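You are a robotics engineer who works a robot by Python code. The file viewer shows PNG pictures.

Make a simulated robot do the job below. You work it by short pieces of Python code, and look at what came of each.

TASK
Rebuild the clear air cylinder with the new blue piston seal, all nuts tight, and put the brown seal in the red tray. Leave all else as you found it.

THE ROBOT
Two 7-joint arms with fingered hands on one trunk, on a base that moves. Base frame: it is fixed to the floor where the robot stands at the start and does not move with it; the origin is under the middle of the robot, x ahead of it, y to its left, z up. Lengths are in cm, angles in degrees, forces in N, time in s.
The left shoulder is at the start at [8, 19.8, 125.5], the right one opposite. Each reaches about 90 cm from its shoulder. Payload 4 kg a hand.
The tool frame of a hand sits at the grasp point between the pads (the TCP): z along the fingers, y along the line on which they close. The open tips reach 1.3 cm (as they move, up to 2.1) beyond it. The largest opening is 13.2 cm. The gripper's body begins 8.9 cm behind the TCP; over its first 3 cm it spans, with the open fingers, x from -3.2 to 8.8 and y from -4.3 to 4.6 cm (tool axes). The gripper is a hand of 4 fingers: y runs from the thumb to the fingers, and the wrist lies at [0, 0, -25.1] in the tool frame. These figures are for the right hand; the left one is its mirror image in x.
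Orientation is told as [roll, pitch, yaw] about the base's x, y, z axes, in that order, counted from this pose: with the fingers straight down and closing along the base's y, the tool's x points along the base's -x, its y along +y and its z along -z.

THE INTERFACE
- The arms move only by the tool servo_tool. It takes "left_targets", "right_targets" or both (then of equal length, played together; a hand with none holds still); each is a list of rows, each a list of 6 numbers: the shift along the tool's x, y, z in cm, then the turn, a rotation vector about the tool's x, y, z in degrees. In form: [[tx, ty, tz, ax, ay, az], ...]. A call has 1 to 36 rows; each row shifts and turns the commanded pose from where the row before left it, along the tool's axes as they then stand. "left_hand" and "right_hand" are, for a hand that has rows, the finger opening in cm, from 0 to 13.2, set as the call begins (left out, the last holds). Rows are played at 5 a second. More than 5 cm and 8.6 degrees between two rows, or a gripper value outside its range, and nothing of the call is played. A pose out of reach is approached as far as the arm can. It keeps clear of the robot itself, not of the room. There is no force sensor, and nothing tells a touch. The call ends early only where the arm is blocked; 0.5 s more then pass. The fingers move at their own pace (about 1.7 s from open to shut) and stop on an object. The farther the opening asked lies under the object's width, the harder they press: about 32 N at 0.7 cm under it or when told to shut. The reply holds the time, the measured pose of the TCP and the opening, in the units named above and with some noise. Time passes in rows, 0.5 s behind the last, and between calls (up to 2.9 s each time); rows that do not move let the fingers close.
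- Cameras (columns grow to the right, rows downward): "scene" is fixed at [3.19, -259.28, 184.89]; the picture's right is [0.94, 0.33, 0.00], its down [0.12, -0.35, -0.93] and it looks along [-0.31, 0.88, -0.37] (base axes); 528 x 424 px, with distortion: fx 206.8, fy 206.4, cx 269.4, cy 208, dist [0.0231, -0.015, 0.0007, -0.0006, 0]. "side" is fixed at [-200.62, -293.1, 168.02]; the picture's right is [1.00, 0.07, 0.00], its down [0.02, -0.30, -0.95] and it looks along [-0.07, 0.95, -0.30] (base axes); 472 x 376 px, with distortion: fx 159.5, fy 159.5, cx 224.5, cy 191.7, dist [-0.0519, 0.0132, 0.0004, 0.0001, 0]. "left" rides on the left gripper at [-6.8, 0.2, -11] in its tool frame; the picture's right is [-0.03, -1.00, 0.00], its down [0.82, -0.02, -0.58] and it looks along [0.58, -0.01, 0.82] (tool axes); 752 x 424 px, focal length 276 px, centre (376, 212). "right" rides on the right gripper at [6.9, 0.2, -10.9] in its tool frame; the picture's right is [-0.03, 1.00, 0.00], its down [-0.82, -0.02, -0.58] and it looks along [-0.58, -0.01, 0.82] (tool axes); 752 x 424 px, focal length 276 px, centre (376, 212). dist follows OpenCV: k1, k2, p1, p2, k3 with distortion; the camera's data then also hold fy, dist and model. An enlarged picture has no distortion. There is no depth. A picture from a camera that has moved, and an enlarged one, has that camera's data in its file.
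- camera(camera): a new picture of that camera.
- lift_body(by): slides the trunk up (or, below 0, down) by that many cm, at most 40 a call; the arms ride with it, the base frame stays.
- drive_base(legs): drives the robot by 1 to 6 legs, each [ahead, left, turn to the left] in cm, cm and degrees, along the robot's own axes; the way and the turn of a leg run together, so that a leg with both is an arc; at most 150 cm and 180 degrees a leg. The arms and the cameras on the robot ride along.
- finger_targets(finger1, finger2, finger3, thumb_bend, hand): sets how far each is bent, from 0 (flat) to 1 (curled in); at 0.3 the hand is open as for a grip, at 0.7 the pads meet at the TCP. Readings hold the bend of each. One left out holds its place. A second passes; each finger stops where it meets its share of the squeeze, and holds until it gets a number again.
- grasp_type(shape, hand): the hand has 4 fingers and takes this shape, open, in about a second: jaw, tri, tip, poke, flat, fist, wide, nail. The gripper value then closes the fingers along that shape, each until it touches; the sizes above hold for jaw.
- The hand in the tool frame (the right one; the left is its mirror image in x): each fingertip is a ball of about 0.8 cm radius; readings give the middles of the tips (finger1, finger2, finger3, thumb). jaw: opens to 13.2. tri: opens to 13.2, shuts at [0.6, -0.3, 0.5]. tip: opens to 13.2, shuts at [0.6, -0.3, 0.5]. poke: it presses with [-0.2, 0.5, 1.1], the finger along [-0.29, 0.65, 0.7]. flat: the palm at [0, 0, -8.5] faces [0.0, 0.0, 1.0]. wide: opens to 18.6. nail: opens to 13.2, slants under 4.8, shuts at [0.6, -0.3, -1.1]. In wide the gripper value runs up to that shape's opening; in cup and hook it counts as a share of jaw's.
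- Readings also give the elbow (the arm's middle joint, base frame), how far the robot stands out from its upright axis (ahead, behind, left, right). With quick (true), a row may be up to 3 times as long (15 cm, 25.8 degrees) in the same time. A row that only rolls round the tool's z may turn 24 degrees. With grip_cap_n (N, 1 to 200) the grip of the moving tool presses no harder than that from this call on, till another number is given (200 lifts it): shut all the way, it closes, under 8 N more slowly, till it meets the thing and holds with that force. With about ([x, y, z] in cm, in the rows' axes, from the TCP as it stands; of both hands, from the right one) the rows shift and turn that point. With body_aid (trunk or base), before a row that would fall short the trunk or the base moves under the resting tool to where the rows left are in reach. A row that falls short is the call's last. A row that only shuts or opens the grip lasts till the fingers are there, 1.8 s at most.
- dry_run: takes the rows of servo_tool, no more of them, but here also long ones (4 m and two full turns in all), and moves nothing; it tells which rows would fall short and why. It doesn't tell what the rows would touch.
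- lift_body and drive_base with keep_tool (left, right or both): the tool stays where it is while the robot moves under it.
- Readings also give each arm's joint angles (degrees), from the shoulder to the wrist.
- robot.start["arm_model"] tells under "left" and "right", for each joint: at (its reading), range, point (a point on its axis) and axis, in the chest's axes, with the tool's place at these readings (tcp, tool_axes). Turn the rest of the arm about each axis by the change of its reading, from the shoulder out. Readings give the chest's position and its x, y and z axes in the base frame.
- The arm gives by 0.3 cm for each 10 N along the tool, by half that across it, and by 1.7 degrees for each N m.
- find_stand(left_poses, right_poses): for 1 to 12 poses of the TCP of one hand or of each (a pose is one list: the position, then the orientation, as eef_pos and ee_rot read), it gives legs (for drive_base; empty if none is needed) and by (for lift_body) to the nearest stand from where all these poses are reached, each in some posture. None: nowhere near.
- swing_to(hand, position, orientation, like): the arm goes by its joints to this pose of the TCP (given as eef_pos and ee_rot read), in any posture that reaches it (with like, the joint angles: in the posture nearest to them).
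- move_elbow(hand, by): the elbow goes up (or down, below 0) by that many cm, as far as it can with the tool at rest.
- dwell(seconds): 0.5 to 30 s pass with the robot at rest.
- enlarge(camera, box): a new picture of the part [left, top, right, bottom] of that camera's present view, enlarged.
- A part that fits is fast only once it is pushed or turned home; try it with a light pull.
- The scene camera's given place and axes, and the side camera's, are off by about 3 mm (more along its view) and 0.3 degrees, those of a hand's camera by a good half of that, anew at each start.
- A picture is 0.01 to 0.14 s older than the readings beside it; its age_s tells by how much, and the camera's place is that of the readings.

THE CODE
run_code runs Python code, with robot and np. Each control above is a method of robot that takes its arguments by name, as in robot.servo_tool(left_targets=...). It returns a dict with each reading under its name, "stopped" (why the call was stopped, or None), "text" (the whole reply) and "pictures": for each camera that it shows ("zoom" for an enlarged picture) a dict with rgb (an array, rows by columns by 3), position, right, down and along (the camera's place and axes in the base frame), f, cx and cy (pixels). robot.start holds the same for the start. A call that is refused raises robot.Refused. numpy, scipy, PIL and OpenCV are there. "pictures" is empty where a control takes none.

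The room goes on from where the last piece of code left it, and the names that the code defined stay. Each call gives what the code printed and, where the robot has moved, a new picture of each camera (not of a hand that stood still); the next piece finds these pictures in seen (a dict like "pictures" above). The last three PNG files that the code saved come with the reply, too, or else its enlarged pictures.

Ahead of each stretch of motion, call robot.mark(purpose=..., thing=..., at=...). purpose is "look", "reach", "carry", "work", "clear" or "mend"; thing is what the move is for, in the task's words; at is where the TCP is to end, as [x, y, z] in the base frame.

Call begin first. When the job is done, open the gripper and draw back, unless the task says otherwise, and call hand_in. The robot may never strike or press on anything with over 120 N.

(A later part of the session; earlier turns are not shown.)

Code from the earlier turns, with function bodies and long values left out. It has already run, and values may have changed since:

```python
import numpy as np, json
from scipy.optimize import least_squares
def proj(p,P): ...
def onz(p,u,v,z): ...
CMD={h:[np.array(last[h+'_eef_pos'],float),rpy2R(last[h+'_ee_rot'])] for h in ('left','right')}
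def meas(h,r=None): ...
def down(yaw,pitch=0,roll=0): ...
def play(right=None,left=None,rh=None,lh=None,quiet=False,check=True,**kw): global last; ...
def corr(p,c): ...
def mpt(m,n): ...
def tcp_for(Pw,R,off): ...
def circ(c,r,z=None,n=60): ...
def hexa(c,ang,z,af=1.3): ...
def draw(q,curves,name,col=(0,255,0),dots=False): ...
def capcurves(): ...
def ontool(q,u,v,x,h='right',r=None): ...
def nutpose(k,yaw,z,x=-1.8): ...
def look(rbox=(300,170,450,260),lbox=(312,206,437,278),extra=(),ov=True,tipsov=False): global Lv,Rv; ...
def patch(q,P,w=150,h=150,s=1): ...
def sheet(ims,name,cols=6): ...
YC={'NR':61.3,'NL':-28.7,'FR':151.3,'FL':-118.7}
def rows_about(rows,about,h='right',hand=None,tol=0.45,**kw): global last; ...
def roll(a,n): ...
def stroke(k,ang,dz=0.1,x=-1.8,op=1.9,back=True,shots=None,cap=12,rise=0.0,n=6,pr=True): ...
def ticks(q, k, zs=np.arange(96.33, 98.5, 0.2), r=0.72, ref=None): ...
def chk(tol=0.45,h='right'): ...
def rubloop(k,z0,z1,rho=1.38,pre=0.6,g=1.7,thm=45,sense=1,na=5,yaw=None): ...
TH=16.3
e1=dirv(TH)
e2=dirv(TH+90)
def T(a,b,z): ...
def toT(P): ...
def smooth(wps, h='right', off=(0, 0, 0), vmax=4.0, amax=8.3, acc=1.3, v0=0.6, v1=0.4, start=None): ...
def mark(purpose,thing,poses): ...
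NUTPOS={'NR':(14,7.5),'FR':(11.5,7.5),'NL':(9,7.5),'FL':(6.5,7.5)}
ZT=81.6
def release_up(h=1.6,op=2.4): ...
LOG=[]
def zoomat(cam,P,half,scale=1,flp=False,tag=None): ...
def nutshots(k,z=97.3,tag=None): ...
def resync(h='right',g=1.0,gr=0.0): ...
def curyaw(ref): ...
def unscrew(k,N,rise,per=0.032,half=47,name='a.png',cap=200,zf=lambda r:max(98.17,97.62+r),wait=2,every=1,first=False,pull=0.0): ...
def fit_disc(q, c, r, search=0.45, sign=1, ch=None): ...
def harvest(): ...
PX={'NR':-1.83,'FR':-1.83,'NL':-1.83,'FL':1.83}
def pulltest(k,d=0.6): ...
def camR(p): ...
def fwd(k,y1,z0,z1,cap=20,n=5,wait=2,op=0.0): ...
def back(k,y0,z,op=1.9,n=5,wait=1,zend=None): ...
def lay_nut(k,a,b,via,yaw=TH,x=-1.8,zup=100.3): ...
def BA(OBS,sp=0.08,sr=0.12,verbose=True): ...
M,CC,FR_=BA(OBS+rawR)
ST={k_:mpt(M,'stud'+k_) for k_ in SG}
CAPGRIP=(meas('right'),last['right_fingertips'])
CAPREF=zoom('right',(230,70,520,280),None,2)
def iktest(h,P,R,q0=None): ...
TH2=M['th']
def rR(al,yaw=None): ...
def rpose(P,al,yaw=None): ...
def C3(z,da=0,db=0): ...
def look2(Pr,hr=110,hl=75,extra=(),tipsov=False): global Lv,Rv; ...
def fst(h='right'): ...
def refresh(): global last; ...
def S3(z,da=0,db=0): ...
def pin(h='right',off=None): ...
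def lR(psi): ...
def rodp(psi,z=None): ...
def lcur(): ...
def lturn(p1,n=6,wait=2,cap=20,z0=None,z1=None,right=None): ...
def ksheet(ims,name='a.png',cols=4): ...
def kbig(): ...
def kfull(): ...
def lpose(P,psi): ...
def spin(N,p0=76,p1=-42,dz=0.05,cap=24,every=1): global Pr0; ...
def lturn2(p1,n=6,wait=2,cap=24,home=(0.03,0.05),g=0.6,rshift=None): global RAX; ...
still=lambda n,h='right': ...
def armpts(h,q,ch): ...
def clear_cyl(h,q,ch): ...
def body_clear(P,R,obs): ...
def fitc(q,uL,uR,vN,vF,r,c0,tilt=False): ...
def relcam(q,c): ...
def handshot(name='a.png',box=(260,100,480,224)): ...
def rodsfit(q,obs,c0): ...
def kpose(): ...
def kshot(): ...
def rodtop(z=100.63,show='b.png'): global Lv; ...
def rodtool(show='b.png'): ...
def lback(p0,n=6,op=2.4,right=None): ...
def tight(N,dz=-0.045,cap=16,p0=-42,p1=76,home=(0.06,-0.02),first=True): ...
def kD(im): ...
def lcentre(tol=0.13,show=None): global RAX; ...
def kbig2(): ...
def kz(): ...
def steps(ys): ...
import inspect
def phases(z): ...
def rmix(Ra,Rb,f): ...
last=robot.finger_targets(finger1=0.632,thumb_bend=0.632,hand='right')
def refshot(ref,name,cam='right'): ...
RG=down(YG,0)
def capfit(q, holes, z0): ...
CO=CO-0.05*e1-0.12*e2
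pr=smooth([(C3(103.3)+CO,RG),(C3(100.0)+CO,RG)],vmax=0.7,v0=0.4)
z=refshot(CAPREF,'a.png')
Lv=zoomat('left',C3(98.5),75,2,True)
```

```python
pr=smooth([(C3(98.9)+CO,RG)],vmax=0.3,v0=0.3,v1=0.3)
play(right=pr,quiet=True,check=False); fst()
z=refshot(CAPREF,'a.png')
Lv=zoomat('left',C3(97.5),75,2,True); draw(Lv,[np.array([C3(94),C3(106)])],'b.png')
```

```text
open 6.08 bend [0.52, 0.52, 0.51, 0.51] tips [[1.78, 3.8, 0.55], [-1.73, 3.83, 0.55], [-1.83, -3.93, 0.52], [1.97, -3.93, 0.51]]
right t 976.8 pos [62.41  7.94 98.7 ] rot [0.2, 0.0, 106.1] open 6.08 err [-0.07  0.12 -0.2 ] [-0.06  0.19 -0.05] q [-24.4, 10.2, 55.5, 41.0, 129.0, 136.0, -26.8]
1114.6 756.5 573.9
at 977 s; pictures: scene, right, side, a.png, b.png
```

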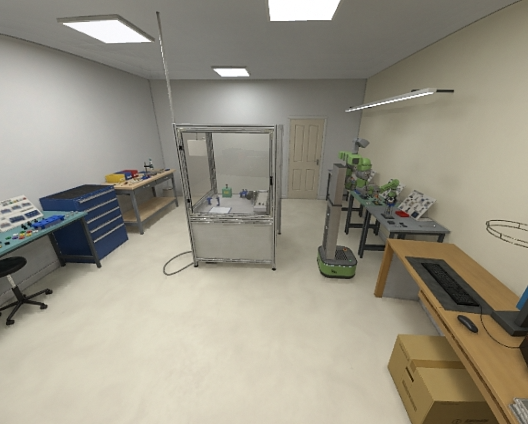

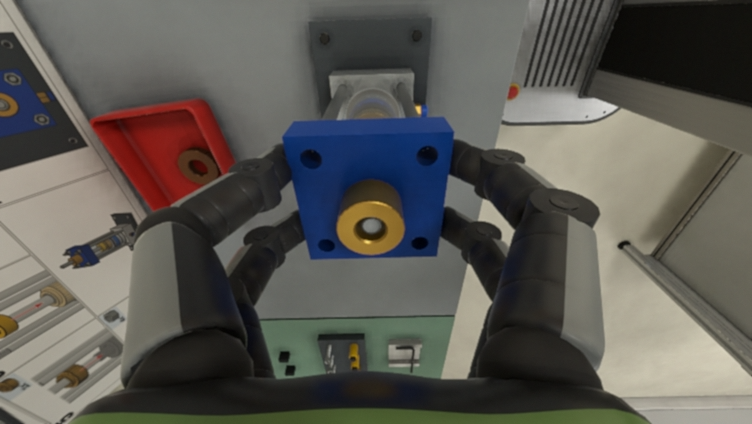

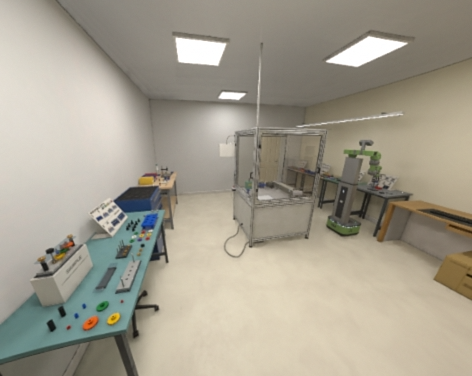

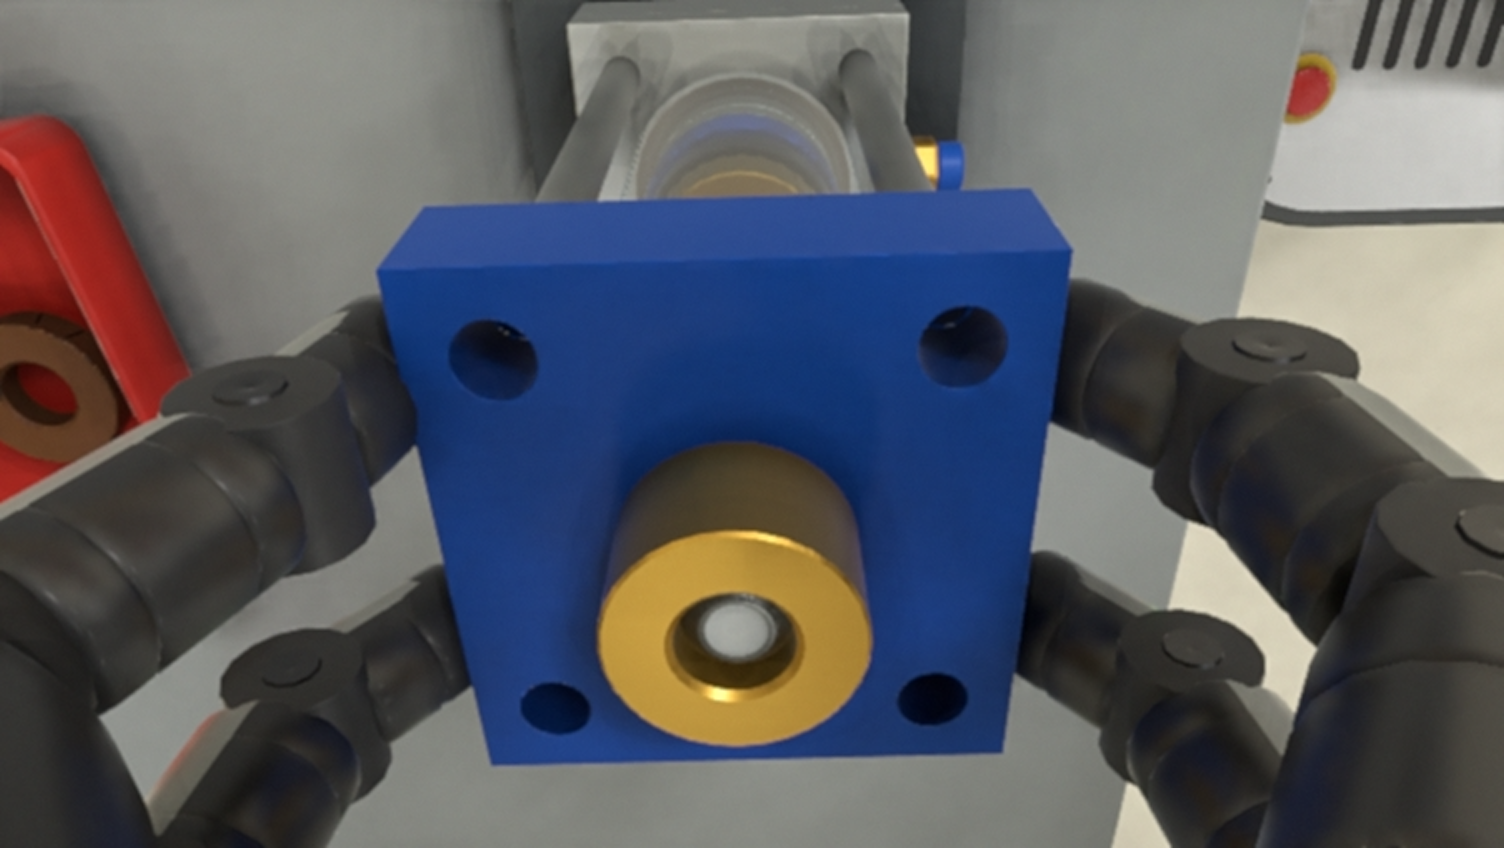

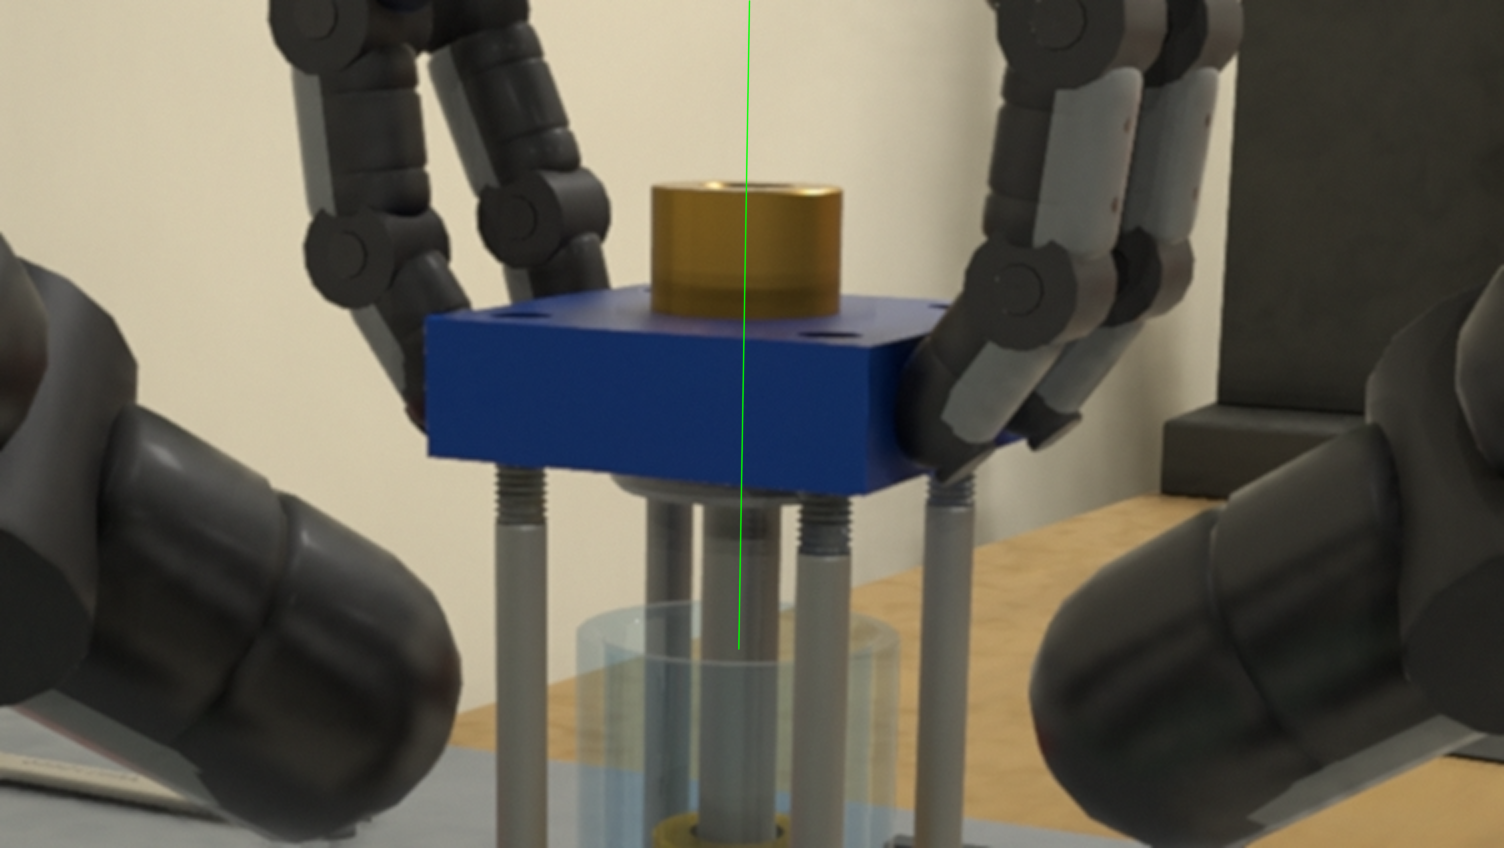

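```python
pr=smooth([(C3(95.9)+CO,RG)],vmax=0.55,v0=0.4,v1=0.15,acc=0.15)
mark('work','blue cap',pr); print(len(pr))
play(right=pr,quiet=True,check=False); fst()
z=refshot(CAPREF,'a.png')
Lv=zoomat('left',C3(95),75,2,True); draw(Lv,[np.array([C3(94),C3(106)])],'b.png')
```

```text
8
open 6.07 bend [0.52, 0.52, 0.52, 0.51] tips [[1.78, 3.8, 0.55], [-1.73, 3.83, 0.55], [-1.83, -3.93, 0.52], [1.97, -3.93, 0.51]]
right t 978.7 pos [62.54  7.67 96.07] rot [0.1, -0.1, 106.1] open 6.07 err [ 0.06 -0.15  0.17] [ 0.07  0.12 -0.05] q [-24.4, 10.4, 51.1, 41.7, 133.3, 129.7, -22.6]
1114.6 756.5 573.9
at 979 s; pictures: scene, right, side, a.png, b.png
```

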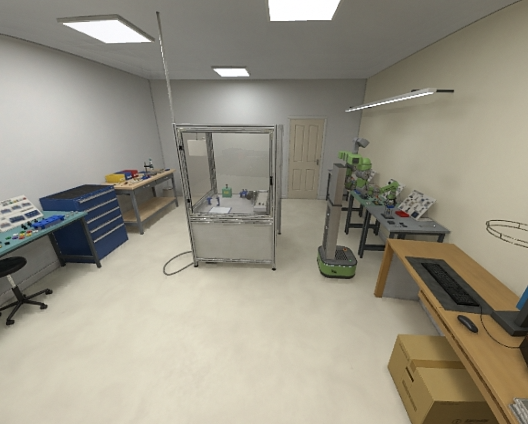

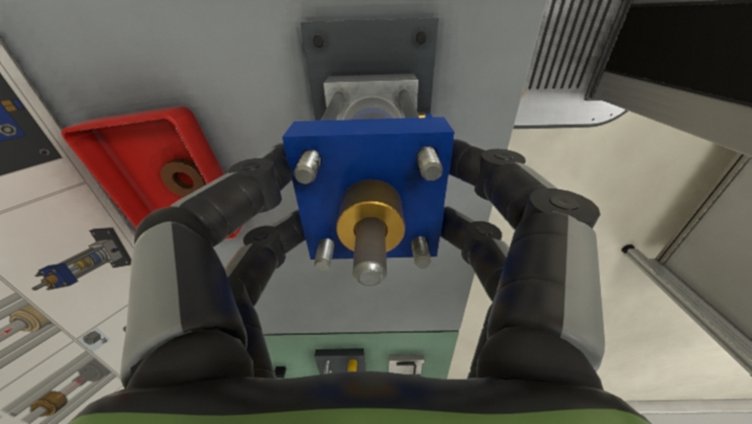

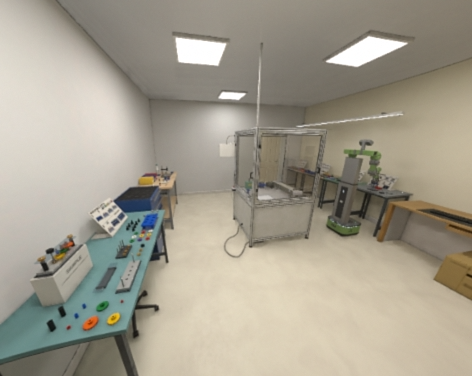

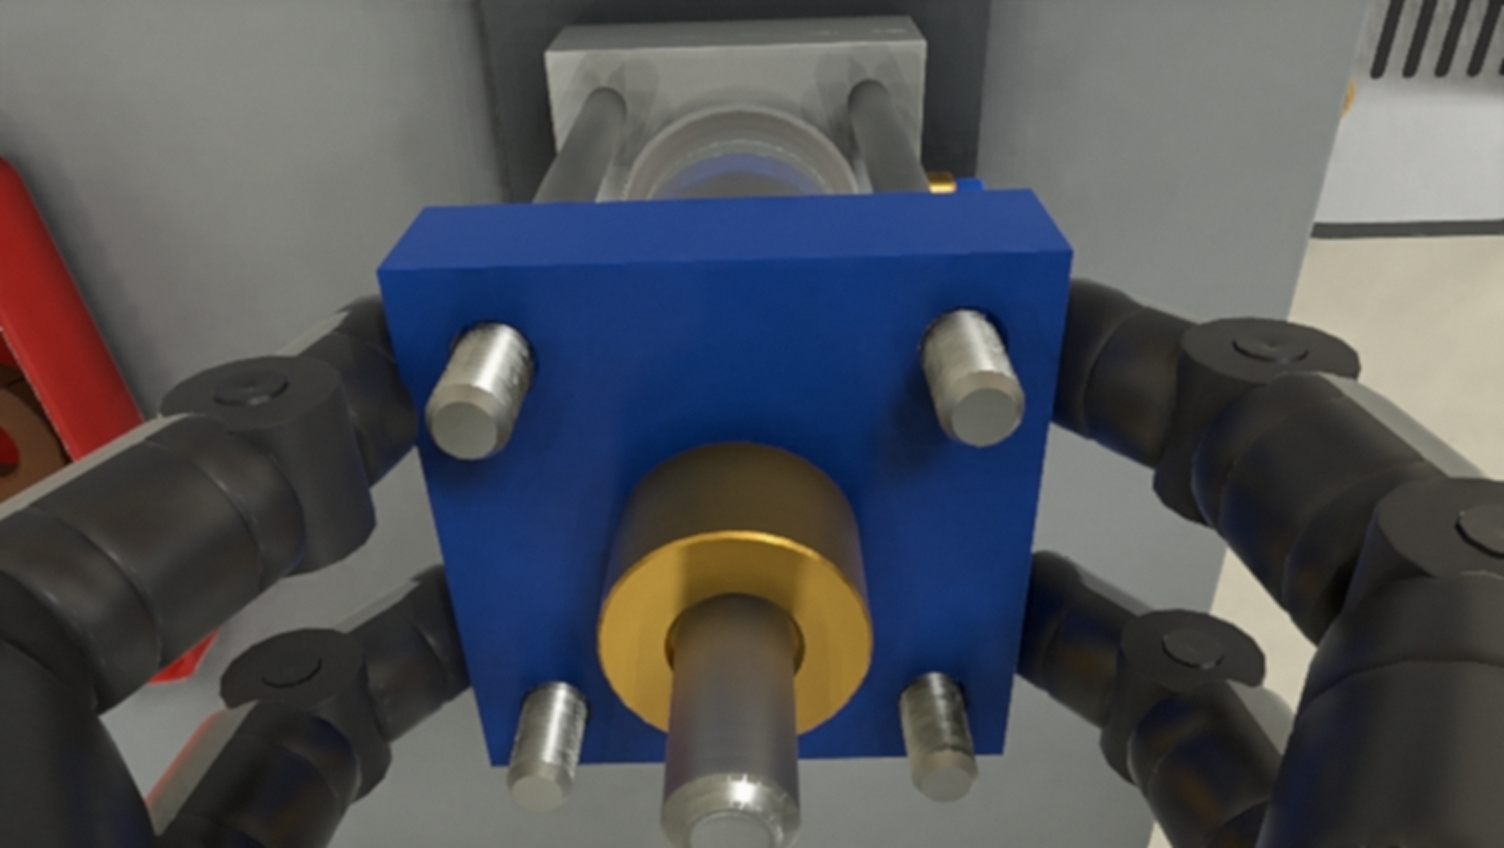

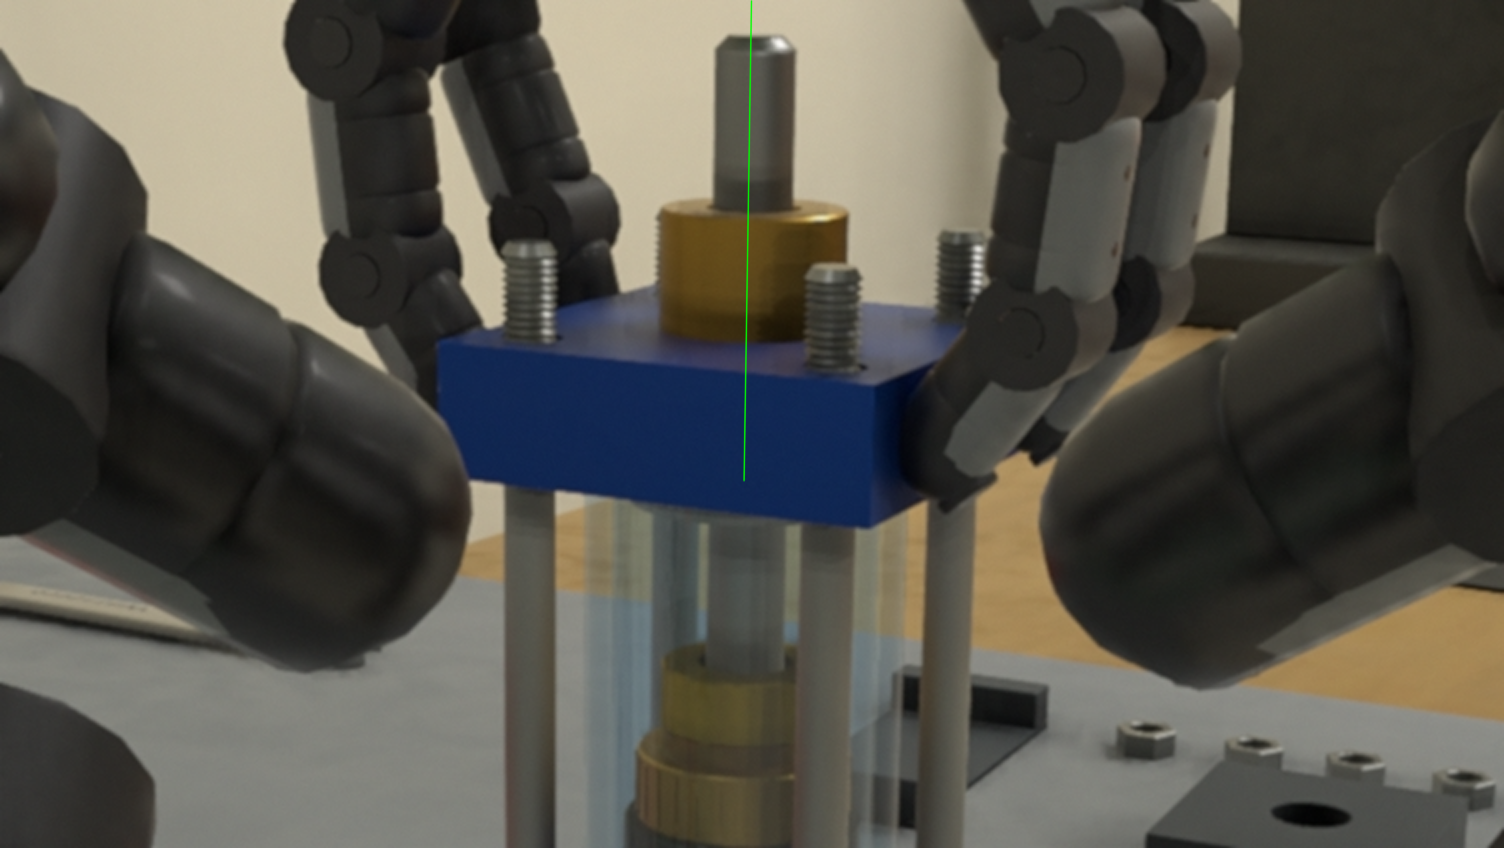

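```python
play(right=[(C3(95.7)+CO+0.03*e1+0.03*e2,RG)]*2,quiet=True,check=False); fst()
Lv2=zoomat('left',C3(95),75,2,True); draw(Lv2,[],'b.png')
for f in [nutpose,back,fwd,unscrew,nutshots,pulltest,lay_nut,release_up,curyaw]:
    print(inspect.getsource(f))
print(YC,PX,ST)
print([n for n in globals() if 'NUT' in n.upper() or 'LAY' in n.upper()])
```

```text
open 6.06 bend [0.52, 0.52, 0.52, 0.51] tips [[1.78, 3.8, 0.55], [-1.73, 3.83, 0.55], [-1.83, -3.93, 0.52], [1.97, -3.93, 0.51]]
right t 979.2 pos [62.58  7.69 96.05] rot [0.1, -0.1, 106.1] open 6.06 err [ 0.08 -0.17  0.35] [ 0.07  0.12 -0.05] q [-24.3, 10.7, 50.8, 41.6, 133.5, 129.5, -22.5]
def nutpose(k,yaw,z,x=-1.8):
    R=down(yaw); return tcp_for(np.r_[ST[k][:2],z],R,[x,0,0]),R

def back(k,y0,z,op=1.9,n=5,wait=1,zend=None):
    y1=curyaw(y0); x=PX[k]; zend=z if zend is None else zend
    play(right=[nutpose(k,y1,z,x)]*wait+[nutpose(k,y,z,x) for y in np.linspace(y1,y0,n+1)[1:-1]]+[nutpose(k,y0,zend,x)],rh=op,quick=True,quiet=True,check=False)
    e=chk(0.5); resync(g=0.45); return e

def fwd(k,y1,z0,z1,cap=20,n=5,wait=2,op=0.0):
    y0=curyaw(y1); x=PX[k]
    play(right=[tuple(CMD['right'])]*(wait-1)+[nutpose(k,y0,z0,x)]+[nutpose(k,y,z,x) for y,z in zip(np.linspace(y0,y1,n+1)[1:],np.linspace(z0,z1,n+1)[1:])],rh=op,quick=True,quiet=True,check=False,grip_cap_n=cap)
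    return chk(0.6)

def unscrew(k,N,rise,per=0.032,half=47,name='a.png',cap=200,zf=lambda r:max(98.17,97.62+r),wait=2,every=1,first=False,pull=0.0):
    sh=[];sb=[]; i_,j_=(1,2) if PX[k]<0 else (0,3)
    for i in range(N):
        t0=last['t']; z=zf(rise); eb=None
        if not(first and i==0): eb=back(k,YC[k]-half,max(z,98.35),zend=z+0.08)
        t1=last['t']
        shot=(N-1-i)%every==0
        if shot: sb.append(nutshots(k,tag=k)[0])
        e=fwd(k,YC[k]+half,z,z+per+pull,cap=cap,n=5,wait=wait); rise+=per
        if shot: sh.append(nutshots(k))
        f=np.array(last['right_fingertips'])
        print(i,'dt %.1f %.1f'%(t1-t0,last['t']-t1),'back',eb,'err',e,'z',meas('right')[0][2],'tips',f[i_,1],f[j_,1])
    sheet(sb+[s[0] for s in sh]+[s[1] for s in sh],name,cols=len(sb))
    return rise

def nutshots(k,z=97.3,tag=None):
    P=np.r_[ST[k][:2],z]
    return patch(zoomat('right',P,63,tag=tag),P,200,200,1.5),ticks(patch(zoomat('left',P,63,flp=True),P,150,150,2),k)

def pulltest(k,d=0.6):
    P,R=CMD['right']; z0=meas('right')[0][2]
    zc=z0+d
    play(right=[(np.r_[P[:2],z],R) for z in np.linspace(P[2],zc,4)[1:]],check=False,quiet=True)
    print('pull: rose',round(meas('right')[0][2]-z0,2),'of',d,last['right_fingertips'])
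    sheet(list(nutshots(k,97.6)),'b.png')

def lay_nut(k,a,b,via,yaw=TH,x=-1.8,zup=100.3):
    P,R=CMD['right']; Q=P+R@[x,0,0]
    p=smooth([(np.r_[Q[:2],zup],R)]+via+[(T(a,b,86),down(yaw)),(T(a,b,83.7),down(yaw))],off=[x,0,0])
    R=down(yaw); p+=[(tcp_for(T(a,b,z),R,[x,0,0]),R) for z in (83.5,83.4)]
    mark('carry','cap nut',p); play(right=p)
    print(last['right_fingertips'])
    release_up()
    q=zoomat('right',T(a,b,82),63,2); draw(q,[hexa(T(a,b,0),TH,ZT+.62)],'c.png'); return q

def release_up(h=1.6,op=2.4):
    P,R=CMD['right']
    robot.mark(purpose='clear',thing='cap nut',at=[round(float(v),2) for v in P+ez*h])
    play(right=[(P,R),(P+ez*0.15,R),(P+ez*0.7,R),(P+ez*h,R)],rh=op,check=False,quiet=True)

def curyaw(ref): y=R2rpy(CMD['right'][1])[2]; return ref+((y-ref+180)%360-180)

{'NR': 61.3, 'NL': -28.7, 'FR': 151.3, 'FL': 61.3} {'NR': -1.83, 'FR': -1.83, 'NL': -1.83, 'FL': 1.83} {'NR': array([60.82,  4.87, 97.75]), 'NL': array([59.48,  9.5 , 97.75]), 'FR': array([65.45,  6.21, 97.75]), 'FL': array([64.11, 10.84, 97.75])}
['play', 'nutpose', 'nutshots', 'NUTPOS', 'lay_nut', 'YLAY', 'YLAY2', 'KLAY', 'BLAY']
at 979 s; pictures: scene, side, b.png
```

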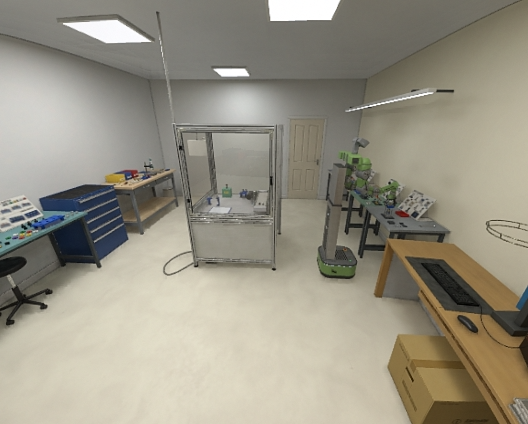

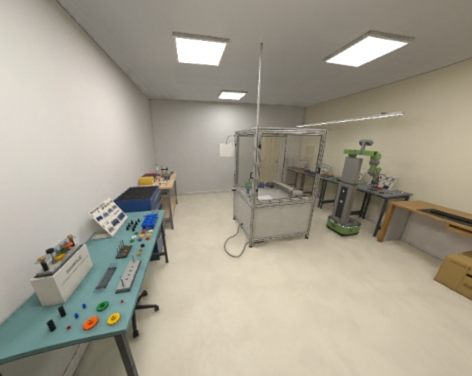

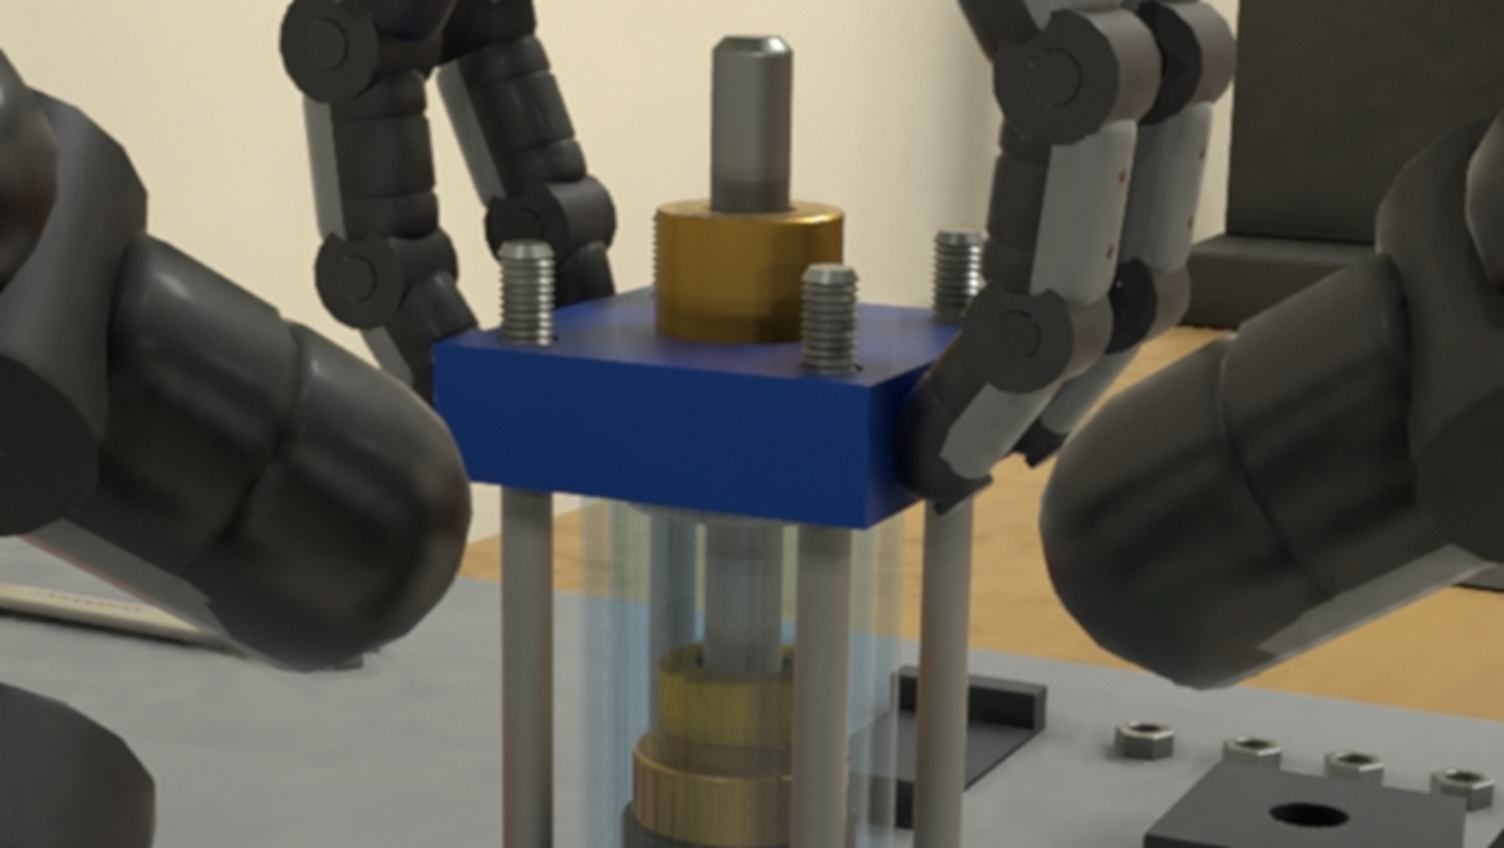

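```python
print(NUTPOS,TH,TH2,ZT)
print(len(LOG)); 
for l in LOG[:18:3]: print(l[3]['t'],l[3]['right_eef_pos'],l[3]['right_ee_rot'],l[3]['right_opening'],l[3]['right_fingertips'])
sheet([patch(corr(l[2],CC['right']),np.r_[ST['FL'][:2],97.3],200,200,1.5) for l in LOG],'a.png',cols=6)
print(last['right_joint angles'],last.get('chest_position'),[k for k in last])
```

```text
{'NR': (14, 7.5), 'FR': (11.5, 7.5), 'NL': (9, 7.5), 'FL': (6.5, 7.5)} 16.3 16.1192512015149 81.6
18
358.6 [65.73, 11.47, 98.19] [0.2, -0.1, 16.5] 2.0 [[1.79, 1.76, 0.4], [-1.78, 1.85, 0.6], [-1.83, -1.8, 0.51], [1.81, -1.87, 0.53]]
371.2 [65.89, 11.44, 98.46] [0.1, 0.1, 15.0] 1.95 [[1.81, 1.9, 0.47], [-1.78, 1.7, 0.55], [-1.78, -1.66, 0.48], [1.83, -1.83, 0.52]]
387.6 [65.95, 11.4, 98.3] [0.2, -0.1, 14.3] 1.96 [[1.76, 1.73, 0.56], [-1.77, 1.75, 0.51], [-1.84, -1.68, 0.51], [1.81, -1.81, 0.5]]
410.4 [65.95, 11.15, 98.14] [0.1, 0.0, 14.2] 1.97 [[1.83, 1.76, 0.54], [-1.77, 1.64, 0.52], [-1.85, -1.74, 0.46], [1.93, -1.8, 0.47]]
423.1 [65.84, 11.28, 98.31] [0.1, 0.0, 14.2] 1.91 [[1.85, 1.74, 0.39], [-1.78, 1.65, 0.52], [-1.83, -1.76, 0.48], [1.87, -1.79, 0.49]]
435.2 [65.83, 11.2, 98.04] [-0.1, 0.0, 14.1] 1.85 [[1.87, 1.69, 0.53], [-1.8, 1.71, 0.5], [-1.81, -1.77, 0.54], [1.8, -1.7, 0.5]]
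[-24.3, 10.7, 50.8, 41.6, 133.5, 129.5, -22.5] None ['stopped', 'text', 't', 'left_eef_pos', 'left_ee_rot', 'left_opening', 'left_shape', 'left_bend', 'left_fingertips', 'left_joint angles', 'left_elbow', 'right_eef_pos', 'right_ee_rot', 'right_opening', 'right_shape', 'right_bend', 'right_fingertips', 'right_joint angles', 'right_elbow', "right joints allow a turn about the tool's z of", 'trunk travel left (down, up)', 'robot x, y, heading', 'stands out', 'chest position', 'chest axes', 'pictures']
at 979 s; pictures: a.png
```

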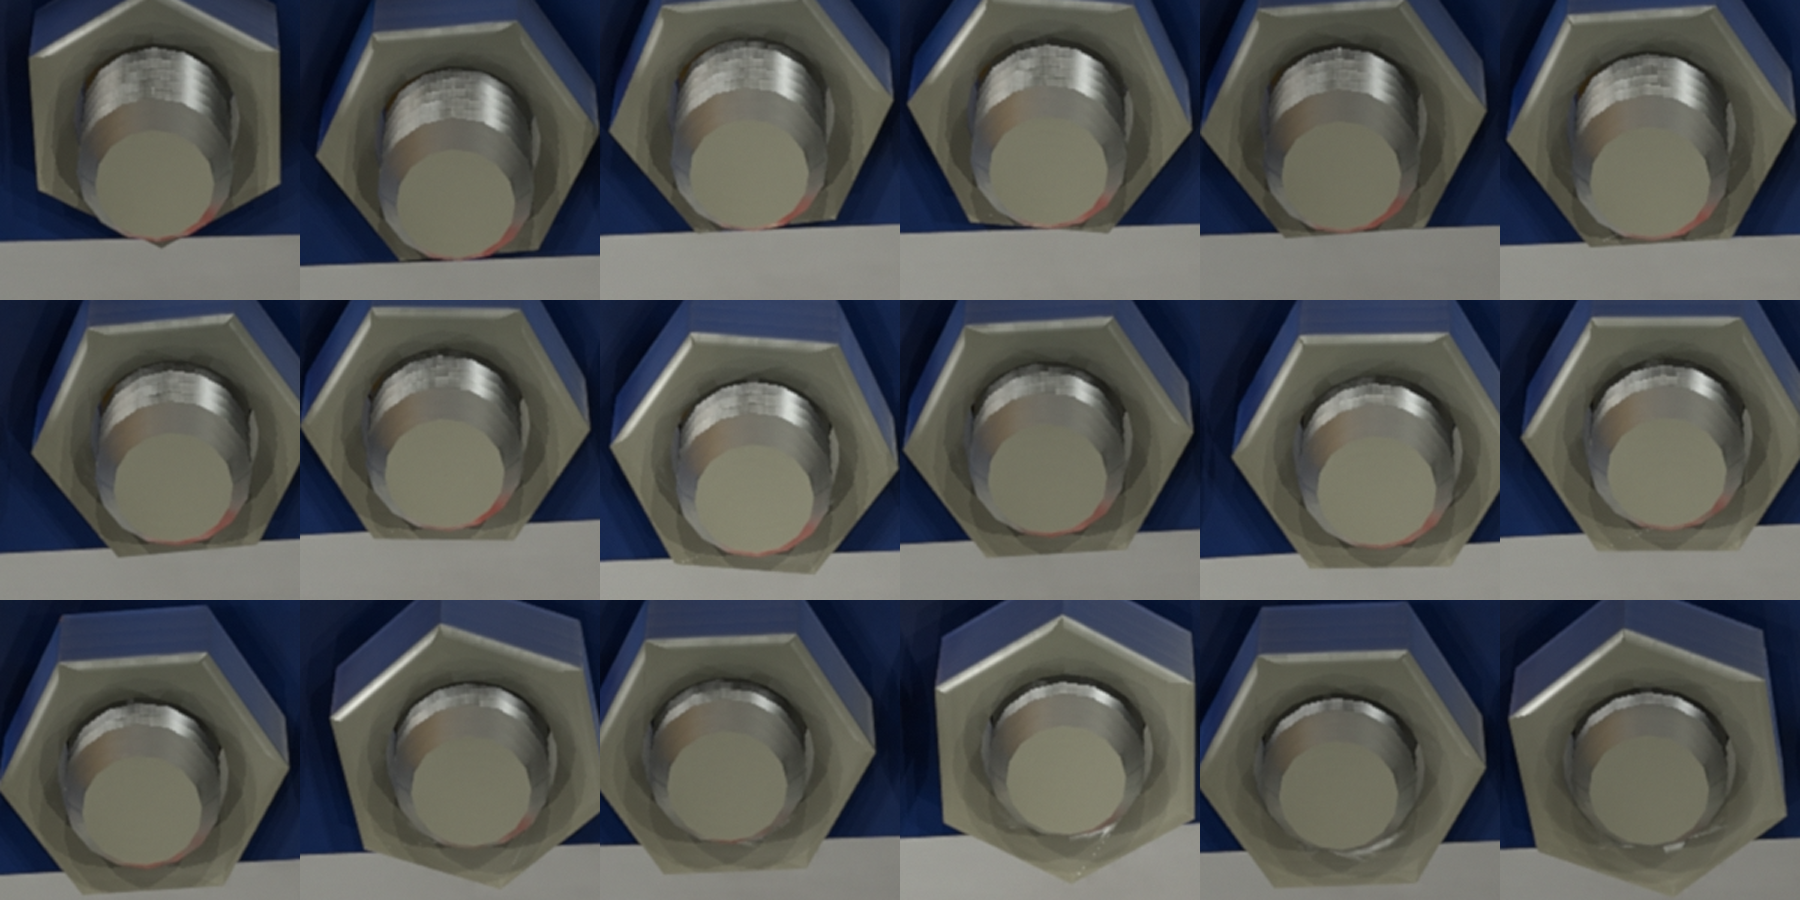

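```python
NP={'NR':[14.5,7.4],'FR':[11.9,7.4],'NL':[9.3,7.4],'FL':[6.65,7.4]}
def bpose(k,z,yaw=TH): R=down(yaw); return tcp_for(T(*NP[k],z),R,[PX[k],0,0]),R
p1=[(C3(96.05)+CO,RG)]*2
p1+=smooth([(C3(98.3,0,-1.2)+CO,RG),(C3(99,-0.3,-7.5),RG)],start=p1[-1],v1=2.5,vmax=3.0)
PN,RN=bpose('FL',86.2)
p2=smooth([(T(11.2,19,98),rmix(RG,RN,.45)),(T(9,9.5,92.5),rmix(RG,RN,.92)),(PN,RN)],start=p1[-1],v0=2.0,amax=12)
print([tuple(toT(P).round(1).tolist()) for P,R in p1+p2])
robot.mark(purpose='reach',thing='nut',at=[round(float(v),2) for v in bpose('FL',83.4)[0]])
play(right=p1,rh=8.4,quiet=True,check=False)
play(right=p2,rh=2.4,quick=True,check=False); fst()
Rv=zoomat('right',T(9,7.4,82.2),110,2); draw(Rv,[hexa(T(*NP[k],0),TH,82.33) for k in NP],'a.png')
```

```text
[(12.7, 34.6, 96.0), (12.7, 34.6, 96.0), (12.7, 34.3, 97.1), (12.7, 32.6, 98.5), (12.6, 29.8, 98.9), (12.4, 27.2, 99.0), (12.3, 25.8, 99.0), (12.0, 23.8, 98.8), (11.7, 21.5, 98.5), (11.2, 19.2, 98.0), (10.7, 16.7, 97.3), (10.1, 13.9, 96.1), (9.4, 11.3, 94.4), (9.0, 9.5, 92.5), (8.7, 8.4, 90.1), (8.6, 7.8, 88.2), (8.5, 7.5, 86.9), (8.5, 7.4, 86.2)]
right t 983.9 pos [ 66.11 -19.61  86.06] rot [0.0, -0.1, 16.5] open 2.28 err [ 0.05 -0.09 -0.14] [ 0.03 -0.1   0.2 ] q [9.1, -3.3, 36.1, 66.2, 137.7, 122.6, 38.1]
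open 2.28 bend [0.63, 0.63, 0.63, 0.63] tips [[1.83, 1.95, 0.55], [-1.87, 1.94, 0.52], [-1.79, -2.02, 0.48], [1.93, -1.99, 0.51]]
right t 983.9 pos [ 66.11 -19.61  86.06] rot [0.0, -0.1, 16.5] open 2.28 err [ 0.05 -0.09 -0.14] [ 0.03 -0.1   0.2 ] q [9.1, -3.3, 36.1, 66.2, 137.7, 122.6, 38.1]
at 984 s; pictures: scene, right, side, a.png
```

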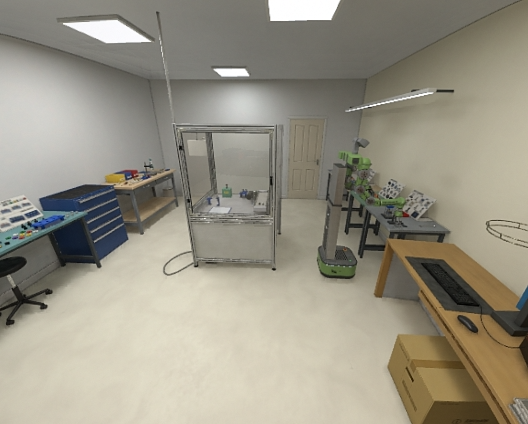

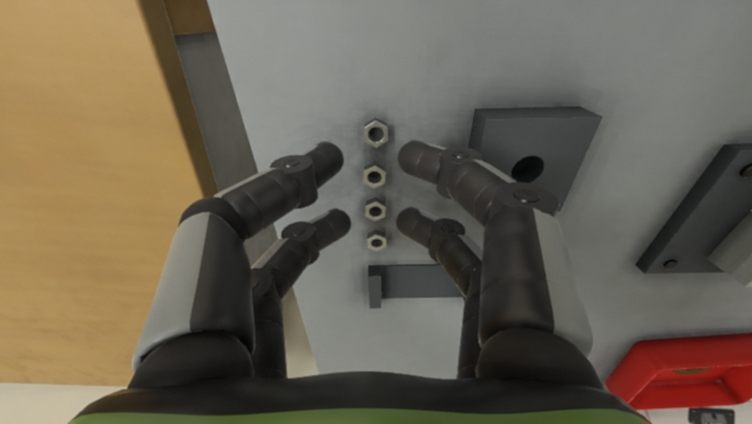

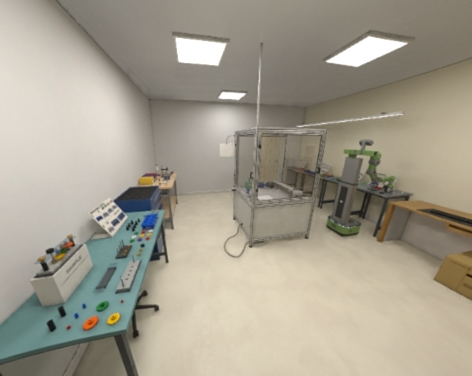

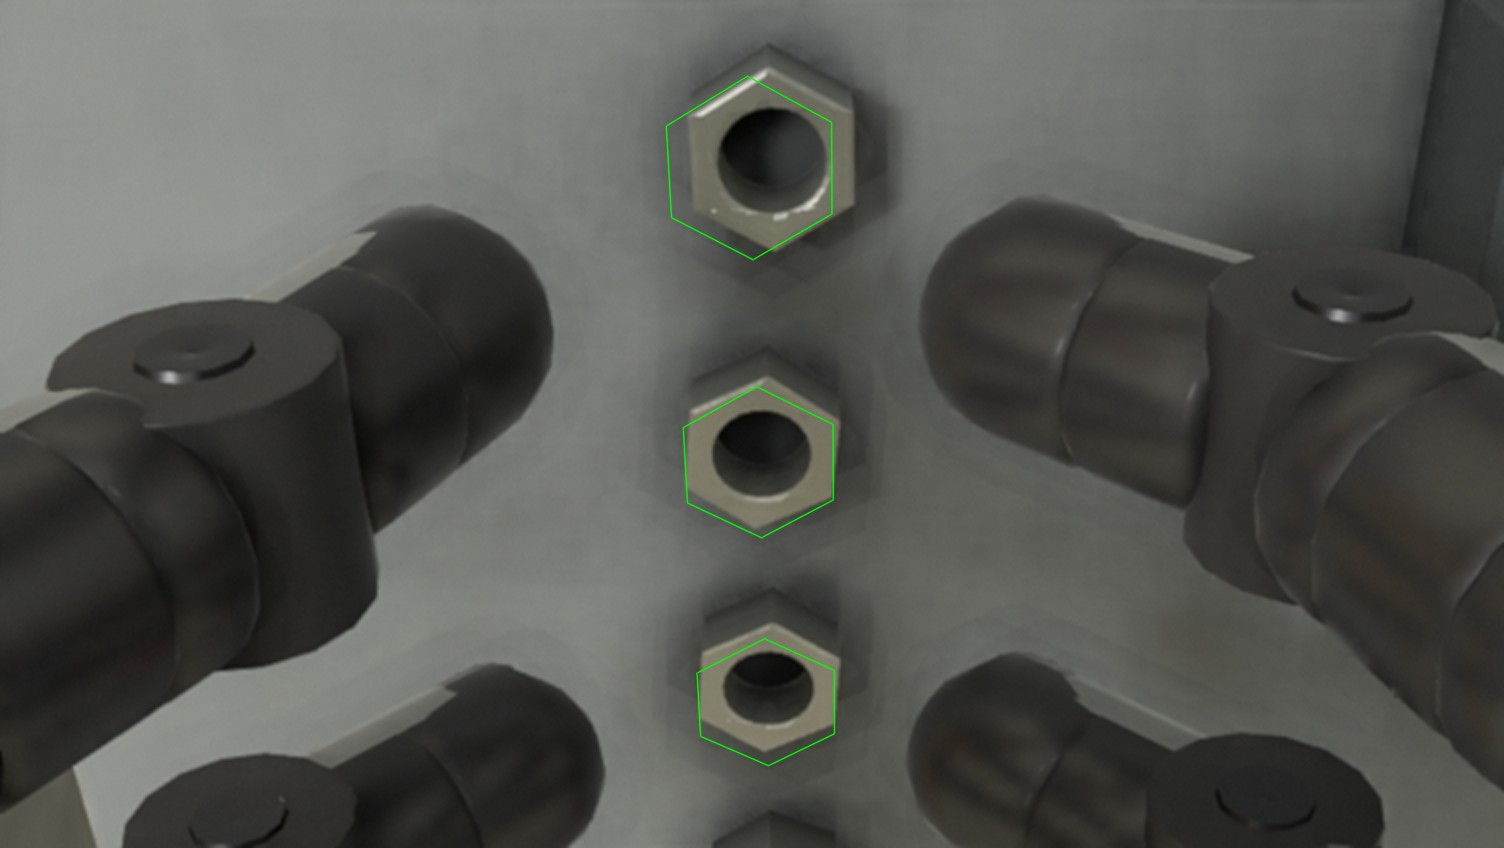

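```python
e=meas('right')[0]-CMD['right'][0]; print(e@e1,e@e2)
for k,(u,v) in zip(['FL','NL','FR'],[(772.5,160),(761.5,455),(768.5,688)]):
    P=toT(onz(Rv,u,v,82.28)-0.5*np.r_[e[:2],0]); print(k,P.round(2)); NP[k]=list(P[:2])
q=zoomat('right',T(13,7.4,82.2),63,1); u,s=fit_disc(q,T(*NP['NR'],82.28),0.43,sign=-1); P=toT(onz(q,*u,82.28)-0.5*np.r_[e[:2],0]); print('NR',P.round(2),s); NP['NR']=list(P[:2])
draw(q,[hexa(T(*NP[k],0),TH,82.28) for k in NP],'b.png')
pr=smooth([bpose('FL',84.6),bpose('FL',83.42)],vmax=1.2,v1=0.25)
play(right=pr,check=False); fst()
Rv=zoomat('right',T(*NP['FL'],82.2),63,2); draw(Rv,[],'a.png')
```

```text
0.01987073073458537 -0.10230189985900504
FL [ 6.58  7.63 82.28]
NL [ 9.23  7.48 82.28]
FR [11.74  7.48 82.28]
NR [14.5   7.51 82.28] 0.9987265028567148
right t 984.8 pos [ 65.92 -19.35  83.39] rot [-0.1, 0.0, 16.5] open 2.29 err [-0.01 -0.04 -0.03] [-0.1  -0.03  0.2 ] q [8.7, -1.5, 31.8, 64.6, 141.1, 116.5, 41.9]
open 2.29 bend [0.63, 0.63, 0.63, 0.63] tips [[1.83, 1.95, 0.55], [-1.87, 1.94, 0.52], [-1.7, -1.88, 0.46], [1.93, -1.99, 0.51]]
right t 984.8 pos [ 65.92 -19.35  83.39] rot [-0.1, 0.0, 16.5] open 2.29 err [-0.01 -0.04 -0.03] [-0.1  -0.03  0.2 ] q [8.7, -1.5, 31.8, 64.6, 141.1, 116.5, 41.9]
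at 985 s; pictures: scene, right, side, b.png, a.png
```

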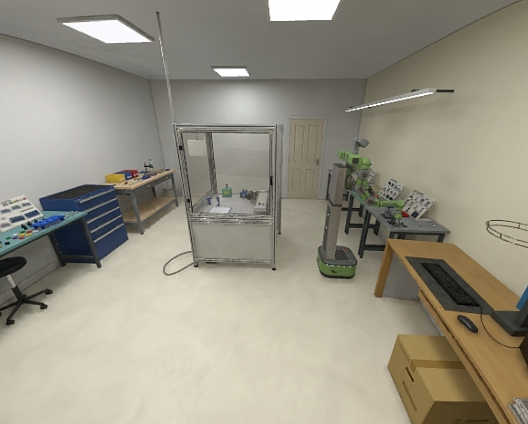

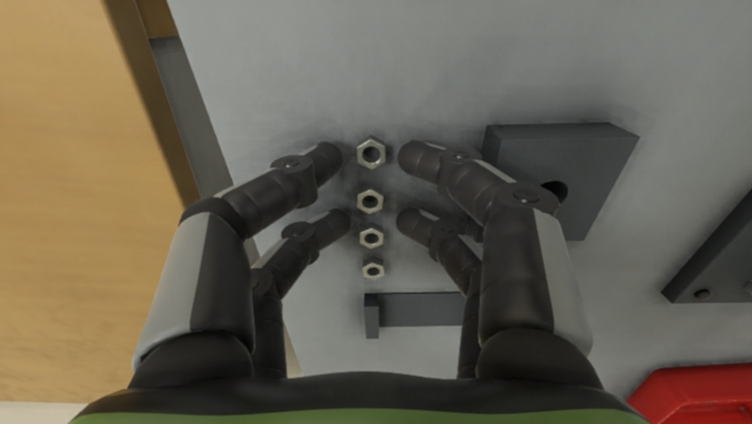

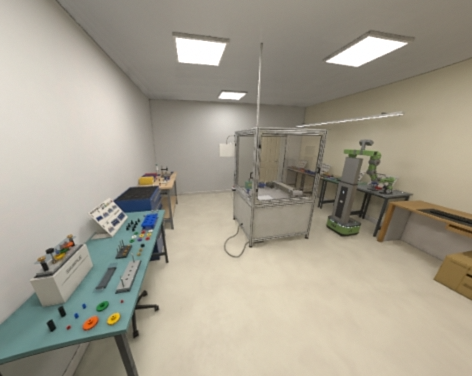

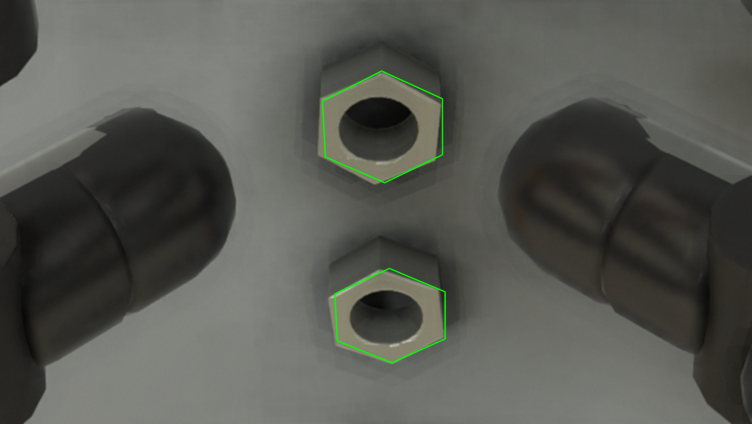

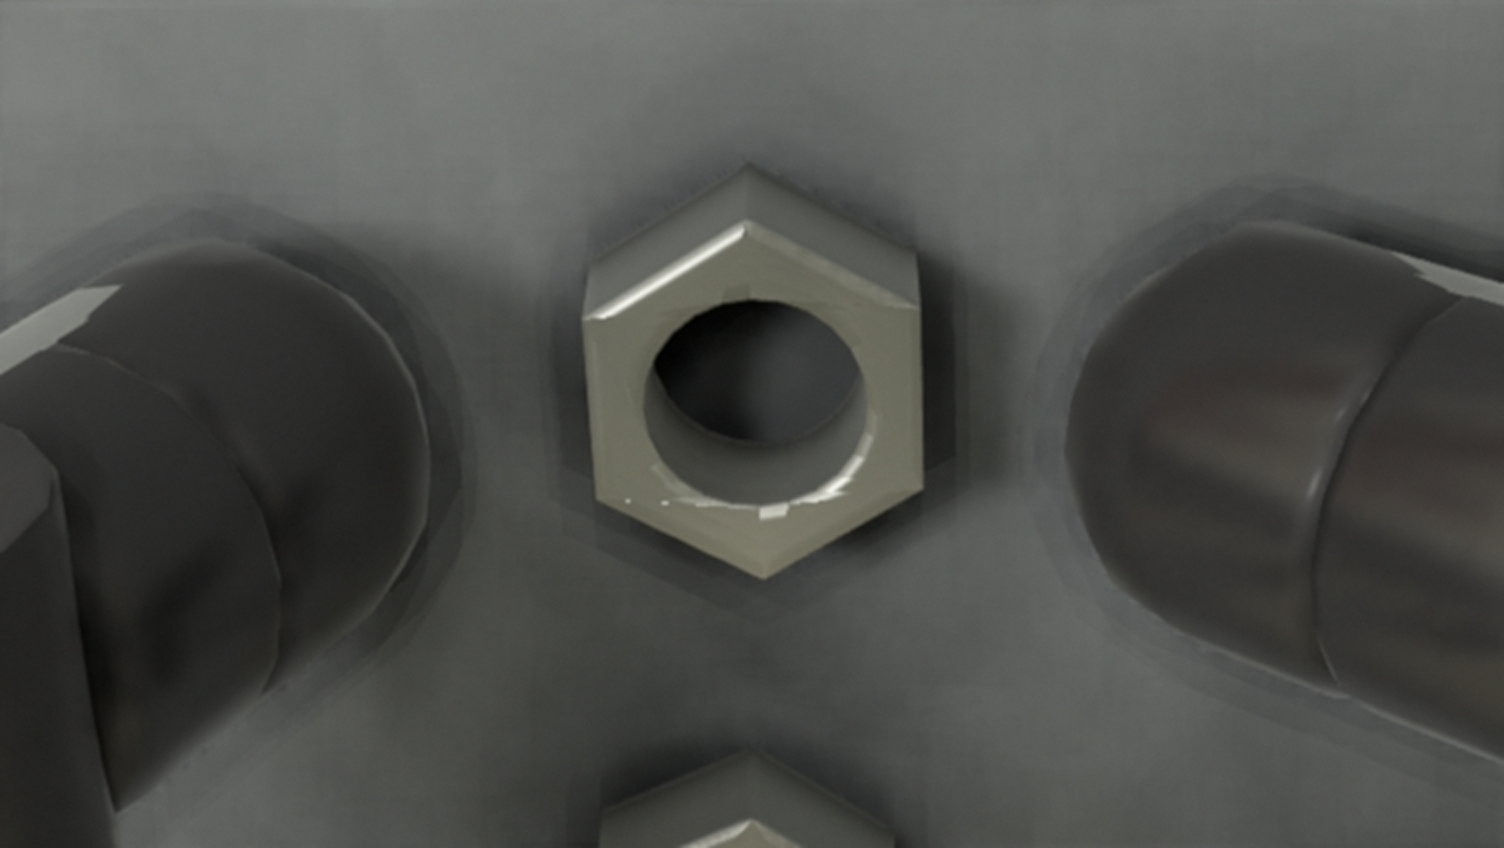

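```python
last=robot.finger_targets(finger1=0.68,thumb_bend=0.68,hand='right'); fst()
Rv=zoomat('right',T(*NP['FL'],82.2),63,2); draw(Rv,[],'a.png')
```

```text
open 0.12 bend [0.7, 0.63, 0.63, 0.68] tips [[1.85, 0.75, 0.54], [-1.87, 1.94, 0.52], [-1.83, -2.0, 0.5], [1.78, -0.81, 0.32]]
right t 986.1 pos [ 65.99 -19.24  83.6 ] rot [0.1, 0.1, 16.4] open 0.12 err [0.06 0.07 0.18] [0.07 0.12 0.1 ] q [8.7, -1.4, 31.9, 64.6, 141.0, 116.8, 41.8]
at 986 s; pictures: scene, right, side, a.png
```

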